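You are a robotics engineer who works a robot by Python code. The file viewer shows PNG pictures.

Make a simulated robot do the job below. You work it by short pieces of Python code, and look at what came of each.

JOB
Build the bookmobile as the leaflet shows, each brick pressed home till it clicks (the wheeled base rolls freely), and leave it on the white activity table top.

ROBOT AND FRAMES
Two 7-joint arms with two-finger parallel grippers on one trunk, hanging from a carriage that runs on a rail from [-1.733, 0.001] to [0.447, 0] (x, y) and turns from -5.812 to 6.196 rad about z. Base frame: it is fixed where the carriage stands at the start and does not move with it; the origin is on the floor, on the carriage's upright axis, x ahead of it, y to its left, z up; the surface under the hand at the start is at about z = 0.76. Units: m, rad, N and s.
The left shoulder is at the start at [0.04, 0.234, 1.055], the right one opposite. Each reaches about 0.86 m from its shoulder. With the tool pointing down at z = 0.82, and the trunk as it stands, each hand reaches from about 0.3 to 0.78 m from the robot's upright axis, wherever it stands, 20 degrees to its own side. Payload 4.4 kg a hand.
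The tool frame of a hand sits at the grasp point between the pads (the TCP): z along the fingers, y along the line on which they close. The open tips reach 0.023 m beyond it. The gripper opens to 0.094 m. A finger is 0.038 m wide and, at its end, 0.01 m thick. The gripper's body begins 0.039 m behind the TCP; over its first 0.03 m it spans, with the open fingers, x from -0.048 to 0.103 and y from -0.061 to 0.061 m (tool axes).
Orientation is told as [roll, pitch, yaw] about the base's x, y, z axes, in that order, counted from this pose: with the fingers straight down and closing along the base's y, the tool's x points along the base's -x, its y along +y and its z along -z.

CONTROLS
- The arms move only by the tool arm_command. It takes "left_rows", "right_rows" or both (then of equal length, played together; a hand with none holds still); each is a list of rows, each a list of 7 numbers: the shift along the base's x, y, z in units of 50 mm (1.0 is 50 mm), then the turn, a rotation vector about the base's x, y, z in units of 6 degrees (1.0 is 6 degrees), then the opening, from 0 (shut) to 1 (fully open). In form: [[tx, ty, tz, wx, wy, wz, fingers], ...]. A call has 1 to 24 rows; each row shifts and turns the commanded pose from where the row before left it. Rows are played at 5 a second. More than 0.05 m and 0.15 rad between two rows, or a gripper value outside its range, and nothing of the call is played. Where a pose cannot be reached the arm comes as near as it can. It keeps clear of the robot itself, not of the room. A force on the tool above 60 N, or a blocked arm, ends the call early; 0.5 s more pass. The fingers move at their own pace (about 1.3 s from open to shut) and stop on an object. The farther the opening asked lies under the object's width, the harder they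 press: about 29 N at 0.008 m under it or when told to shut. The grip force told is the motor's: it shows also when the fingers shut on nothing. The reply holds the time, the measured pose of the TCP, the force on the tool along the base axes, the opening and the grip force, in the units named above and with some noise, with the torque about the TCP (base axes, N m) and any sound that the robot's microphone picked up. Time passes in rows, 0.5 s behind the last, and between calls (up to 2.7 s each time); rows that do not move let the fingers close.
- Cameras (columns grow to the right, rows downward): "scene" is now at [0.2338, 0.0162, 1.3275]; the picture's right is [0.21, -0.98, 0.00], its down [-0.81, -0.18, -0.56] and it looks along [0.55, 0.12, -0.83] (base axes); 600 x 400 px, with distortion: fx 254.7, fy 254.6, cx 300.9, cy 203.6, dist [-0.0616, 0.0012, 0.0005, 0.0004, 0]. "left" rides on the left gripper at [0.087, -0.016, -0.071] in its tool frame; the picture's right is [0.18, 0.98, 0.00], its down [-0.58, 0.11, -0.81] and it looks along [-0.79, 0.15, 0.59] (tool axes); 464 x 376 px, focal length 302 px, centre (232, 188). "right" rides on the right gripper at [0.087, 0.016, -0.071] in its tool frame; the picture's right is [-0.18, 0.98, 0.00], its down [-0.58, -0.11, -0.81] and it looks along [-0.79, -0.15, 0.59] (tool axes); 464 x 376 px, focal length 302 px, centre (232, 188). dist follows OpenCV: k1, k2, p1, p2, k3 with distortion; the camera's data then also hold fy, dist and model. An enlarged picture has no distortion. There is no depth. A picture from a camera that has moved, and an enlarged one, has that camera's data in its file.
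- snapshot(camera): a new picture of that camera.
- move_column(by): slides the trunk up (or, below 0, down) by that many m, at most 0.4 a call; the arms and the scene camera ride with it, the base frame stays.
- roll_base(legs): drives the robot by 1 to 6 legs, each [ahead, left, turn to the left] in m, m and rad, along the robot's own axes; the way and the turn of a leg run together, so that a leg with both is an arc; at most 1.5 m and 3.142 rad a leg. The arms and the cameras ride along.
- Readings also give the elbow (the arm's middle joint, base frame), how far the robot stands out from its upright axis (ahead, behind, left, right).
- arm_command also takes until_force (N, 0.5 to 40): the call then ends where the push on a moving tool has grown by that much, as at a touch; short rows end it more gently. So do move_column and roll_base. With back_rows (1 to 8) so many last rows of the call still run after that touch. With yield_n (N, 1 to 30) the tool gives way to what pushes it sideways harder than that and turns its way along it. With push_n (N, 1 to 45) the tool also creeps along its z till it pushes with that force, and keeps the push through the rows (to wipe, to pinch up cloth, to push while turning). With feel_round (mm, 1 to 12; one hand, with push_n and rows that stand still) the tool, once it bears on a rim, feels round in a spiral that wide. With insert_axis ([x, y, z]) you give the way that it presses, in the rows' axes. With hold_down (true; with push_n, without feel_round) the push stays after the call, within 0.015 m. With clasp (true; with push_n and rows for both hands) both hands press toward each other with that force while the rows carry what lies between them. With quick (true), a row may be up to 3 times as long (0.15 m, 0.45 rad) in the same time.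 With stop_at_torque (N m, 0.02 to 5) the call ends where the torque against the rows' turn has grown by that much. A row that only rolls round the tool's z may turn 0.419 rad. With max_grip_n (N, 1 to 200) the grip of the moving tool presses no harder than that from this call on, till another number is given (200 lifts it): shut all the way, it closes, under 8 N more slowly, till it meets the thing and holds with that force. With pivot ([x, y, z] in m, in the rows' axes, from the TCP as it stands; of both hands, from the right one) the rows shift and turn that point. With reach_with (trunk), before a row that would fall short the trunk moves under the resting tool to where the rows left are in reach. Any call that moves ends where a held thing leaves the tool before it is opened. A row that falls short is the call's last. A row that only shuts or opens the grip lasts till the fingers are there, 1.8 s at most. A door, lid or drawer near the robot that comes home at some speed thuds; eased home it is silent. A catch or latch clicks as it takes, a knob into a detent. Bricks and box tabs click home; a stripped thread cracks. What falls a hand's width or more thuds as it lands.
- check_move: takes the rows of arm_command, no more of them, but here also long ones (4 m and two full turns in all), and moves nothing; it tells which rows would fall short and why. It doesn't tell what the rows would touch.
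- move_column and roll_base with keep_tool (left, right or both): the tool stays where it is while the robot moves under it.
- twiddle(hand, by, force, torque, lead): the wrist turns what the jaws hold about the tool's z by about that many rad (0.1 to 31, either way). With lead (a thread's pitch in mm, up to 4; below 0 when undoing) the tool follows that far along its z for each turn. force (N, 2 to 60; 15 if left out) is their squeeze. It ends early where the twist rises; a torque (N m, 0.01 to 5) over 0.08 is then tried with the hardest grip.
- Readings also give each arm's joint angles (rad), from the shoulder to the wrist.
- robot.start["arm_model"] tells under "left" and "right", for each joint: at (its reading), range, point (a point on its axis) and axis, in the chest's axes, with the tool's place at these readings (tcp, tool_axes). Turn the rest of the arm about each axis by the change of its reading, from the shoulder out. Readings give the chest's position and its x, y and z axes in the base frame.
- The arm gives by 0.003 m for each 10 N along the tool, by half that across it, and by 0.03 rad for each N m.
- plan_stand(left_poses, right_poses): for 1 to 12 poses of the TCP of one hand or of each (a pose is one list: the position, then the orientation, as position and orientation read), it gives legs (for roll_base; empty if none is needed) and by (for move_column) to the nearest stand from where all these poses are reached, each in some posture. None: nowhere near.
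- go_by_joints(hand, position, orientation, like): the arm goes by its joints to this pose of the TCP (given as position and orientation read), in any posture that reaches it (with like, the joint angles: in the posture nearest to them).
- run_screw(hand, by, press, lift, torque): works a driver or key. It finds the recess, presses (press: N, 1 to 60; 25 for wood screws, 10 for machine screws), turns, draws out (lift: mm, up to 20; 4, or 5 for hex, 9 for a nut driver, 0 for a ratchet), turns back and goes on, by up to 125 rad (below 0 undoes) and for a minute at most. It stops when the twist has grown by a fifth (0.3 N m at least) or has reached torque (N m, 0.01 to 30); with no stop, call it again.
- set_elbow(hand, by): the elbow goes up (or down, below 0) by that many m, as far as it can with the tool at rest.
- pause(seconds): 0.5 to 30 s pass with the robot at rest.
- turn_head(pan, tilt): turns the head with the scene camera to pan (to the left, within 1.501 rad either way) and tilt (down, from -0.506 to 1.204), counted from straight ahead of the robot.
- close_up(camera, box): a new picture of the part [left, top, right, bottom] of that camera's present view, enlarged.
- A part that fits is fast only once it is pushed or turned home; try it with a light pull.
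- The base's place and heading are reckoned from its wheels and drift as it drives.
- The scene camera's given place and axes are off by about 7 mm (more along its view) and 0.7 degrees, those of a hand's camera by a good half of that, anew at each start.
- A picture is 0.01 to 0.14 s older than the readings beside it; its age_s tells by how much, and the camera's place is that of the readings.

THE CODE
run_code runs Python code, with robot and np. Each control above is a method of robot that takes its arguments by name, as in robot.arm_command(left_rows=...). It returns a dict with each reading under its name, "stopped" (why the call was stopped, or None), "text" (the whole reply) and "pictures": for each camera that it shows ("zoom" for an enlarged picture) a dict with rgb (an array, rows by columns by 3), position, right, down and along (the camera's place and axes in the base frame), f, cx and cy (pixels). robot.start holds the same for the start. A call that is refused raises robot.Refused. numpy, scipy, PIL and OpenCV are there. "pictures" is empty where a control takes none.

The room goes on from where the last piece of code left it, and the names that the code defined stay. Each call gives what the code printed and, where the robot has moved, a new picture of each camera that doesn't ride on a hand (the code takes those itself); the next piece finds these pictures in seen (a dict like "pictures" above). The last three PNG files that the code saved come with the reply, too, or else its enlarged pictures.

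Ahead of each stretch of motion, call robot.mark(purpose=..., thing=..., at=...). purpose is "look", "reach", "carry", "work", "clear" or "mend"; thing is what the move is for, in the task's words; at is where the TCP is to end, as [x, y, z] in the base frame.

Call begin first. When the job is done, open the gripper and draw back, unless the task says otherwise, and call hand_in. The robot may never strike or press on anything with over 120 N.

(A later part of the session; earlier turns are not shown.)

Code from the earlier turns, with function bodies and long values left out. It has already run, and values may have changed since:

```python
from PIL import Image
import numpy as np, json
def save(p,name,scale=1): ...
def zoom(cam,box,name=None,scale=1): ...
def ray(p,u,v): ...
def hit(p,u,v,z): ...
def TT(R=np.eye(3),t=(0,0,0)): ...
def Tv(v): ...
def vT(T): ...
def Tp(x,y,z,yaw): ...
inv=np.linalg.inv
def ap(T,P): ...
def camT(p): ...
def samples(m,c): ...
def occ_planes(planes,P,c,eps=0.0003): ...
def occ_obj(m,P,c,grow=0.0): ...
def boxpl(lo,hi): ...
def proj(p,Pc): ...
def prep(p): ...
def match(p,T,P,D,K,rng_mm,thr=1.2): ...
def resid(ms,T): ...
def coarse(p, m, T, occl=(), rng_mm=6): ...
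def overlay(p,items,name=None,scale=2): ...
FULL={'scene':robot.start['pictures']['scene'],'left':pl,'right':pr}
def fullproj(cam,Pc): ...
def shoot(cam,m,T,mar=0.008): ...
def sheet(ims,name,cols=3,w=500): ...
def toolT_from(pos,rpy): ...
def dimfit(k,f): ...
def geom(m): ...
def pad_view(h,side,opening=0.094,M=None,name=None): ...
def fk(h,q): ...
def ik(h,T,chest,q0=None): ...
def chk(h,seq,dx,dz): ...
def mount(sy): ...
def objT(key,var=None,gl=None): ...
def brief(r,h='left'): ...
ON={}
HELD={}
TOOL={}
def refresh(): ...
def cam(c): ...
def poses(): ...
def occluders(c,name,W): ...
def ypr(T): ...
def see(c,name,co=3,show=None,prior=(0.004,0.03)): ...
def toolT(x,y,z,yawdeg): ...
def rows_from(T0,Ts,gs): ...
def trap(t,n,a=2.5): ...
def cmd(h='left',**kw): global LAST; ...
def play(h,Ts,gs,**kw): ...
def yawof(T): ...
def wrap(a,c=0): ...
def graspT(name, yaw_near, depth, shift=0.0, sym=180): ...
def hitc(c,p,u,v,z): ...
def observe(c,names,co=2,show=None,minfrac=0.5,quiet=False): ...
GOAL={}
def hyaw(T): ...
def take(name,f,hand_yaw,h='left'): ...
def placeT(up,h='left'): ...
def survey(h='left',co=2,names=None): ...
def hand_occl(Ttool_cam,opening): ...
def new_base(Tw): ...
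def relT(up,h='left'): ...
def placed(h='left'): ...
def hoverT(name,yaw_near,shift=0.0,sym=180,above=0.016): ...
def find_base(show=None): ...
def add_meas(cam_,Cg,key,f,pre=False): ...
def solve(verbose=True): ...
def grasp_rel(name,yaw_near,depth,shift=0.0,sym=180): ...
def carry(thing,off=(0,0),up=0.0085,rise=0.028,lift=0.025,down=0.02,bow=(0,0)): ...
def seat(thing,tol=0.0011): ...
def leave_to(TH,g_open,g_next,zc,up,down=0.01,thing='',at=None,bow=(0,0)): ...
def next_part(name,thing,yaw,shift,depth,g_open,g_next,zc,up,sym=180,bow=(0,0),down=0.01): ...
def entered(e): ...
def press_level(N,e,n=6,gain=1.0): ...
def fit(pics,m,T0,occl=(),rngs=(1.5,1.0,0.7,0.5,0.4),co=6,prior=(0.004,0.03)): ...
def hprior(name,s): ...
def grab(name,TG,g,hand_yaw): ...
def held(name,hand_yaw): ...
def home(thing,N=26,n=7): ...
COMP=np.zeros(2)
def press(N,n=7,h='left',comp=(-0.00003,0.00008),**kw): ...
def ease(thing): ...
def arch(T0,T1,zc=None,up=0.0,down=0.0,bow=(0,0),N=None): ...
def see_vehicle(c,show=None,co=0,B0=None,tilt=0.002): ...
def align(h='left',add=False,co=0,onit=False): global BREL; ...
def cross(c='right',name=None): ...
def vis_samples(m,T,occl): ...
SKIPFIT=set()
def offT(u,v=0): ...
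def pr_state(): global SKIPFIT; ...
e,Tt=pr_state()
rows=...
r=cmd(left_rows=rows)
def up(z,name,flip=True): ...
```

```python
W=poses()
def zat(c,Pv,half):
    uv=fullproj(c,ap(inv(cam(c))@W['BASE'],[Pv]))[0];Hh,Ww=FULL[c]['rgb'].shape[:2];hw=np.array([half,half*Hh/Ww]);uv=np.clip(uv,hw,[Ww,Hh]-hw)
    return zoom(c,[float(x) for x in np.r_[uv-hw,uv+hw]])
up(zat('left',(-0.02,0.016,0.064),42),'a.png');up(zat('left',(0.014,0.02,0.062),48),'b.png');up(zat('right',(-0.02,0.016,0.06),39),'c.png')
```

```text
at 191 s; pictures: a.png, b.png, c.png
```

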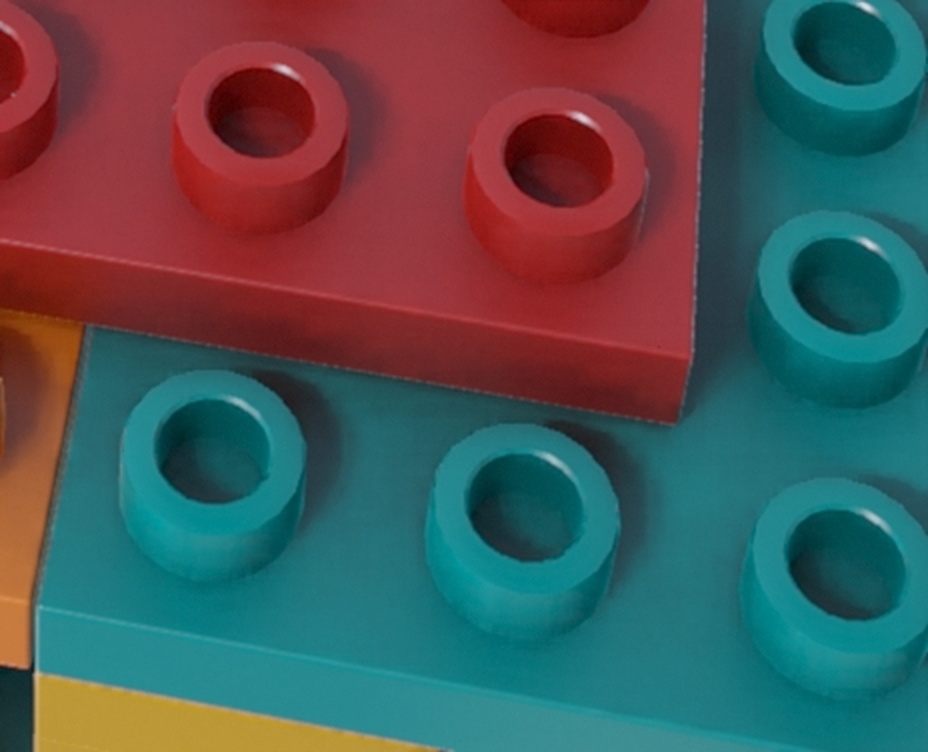

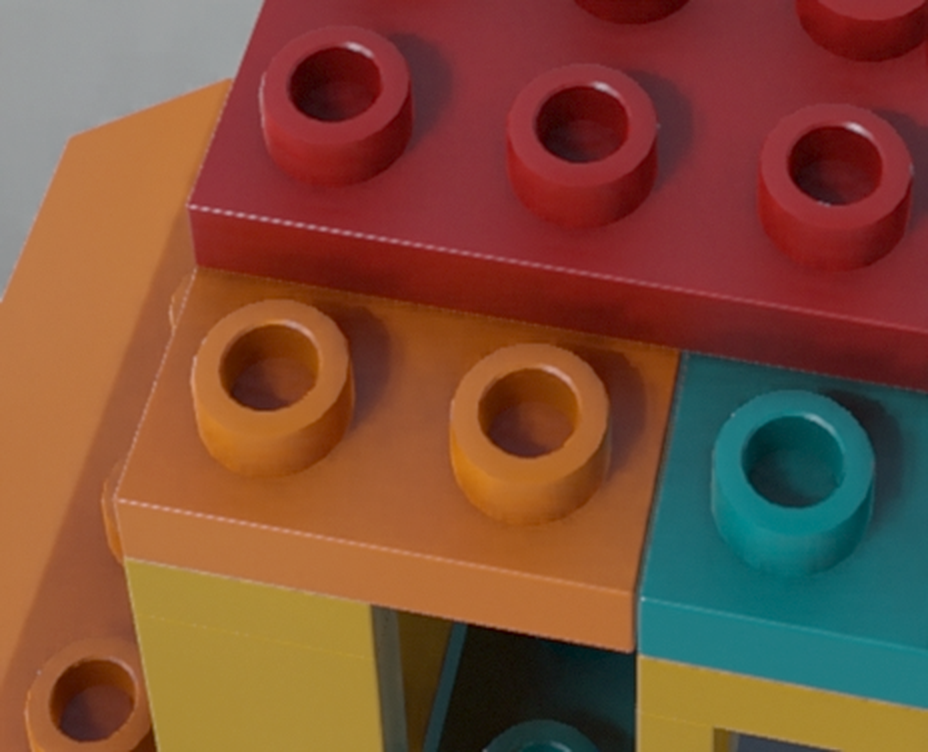

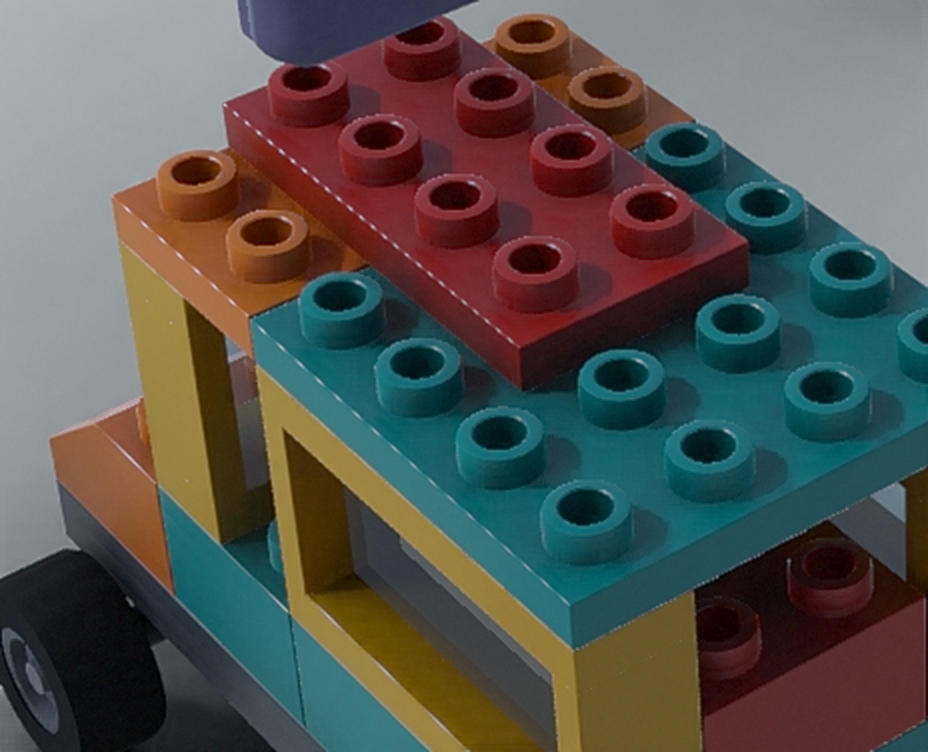

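```python
TE=toolT(0.53,0.32,1.02,0)
robot.mark(purpose='clear',thing='bookmobile',at=TE[:3,3].tolist())
r=play('left',arch(TOOL['left'],TE),1.0)
v=see_vehicle('scene',co=2.5);print(v['W'][:3,3].round(4),ypr(v['W']).round(1))
for k in ('X22','XP'):
    f=see('scene',k,3);print(k,(f['d']*1e3).round(1),round(f['frac'],2))
print(r['right_opening'],r['left_opening'])
up(zoom('scene',[280,220,370,295]),'c.png',False)
```

```text
t 193.9 stopped None | position=[0.5319, 0.3212, 1.0208] orientation=[0.003, 0.005, 0.005] contact_force=[-1.0, 0.0, 0.1] torque=[0.0, 0.02, 0.02] opening=0.0938 grasp_force=0.1 elbow=[0.3415, 0.5843, 1.1161]
   >> left joints allow a turn about the tool's z of: [4.014, -1.92]
   miss mm [ 1.55  1.09 -0.4 ] mrad [3.7 6.5 5. ]
scene vehicle d [1.1 0.6 0.2 6.4 1.4 3.5] +- [0.  0.1 0.2 0.5 0.6 0.5] sg 0.27 n 1634 / 1658
[0.6383 0.0094 0.7916] [91.4  0.1  0.4]
X22 [-0.1  0.4 -1.1 -1.8 -2.9 -0.7] 0.98
XP [ 0.2  0.6 -0.6  7.9 -8.4 -2.8] 1.0
0.094 0.0938
at 194 s; pictures: scene, c.png
```

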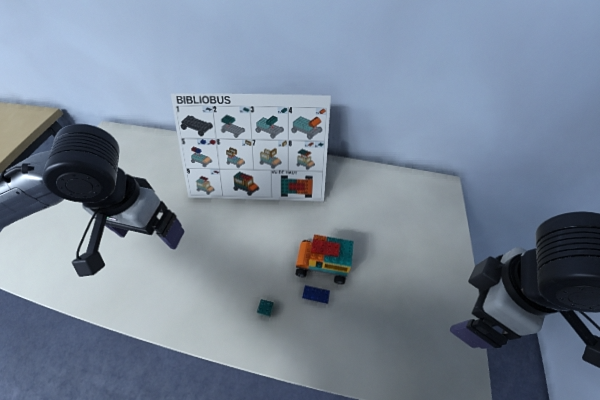

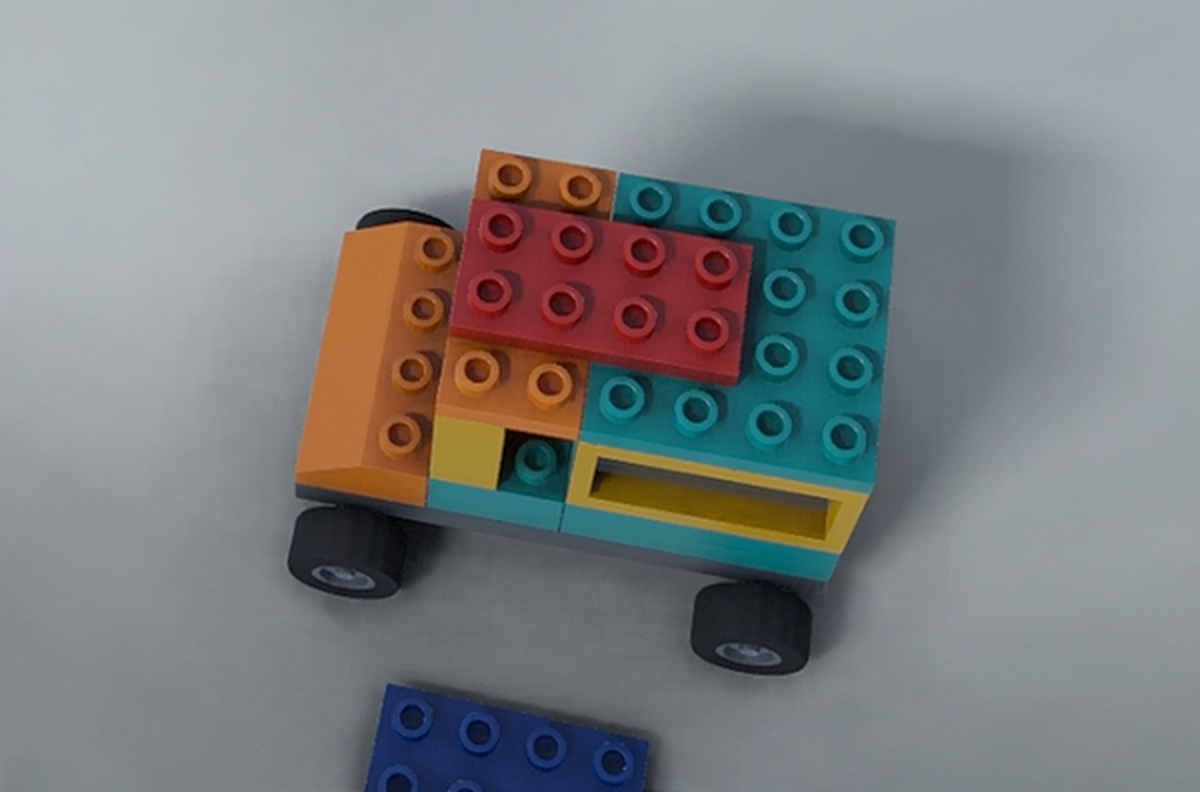

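Request:
hand_in()

```text
Handed in.
```

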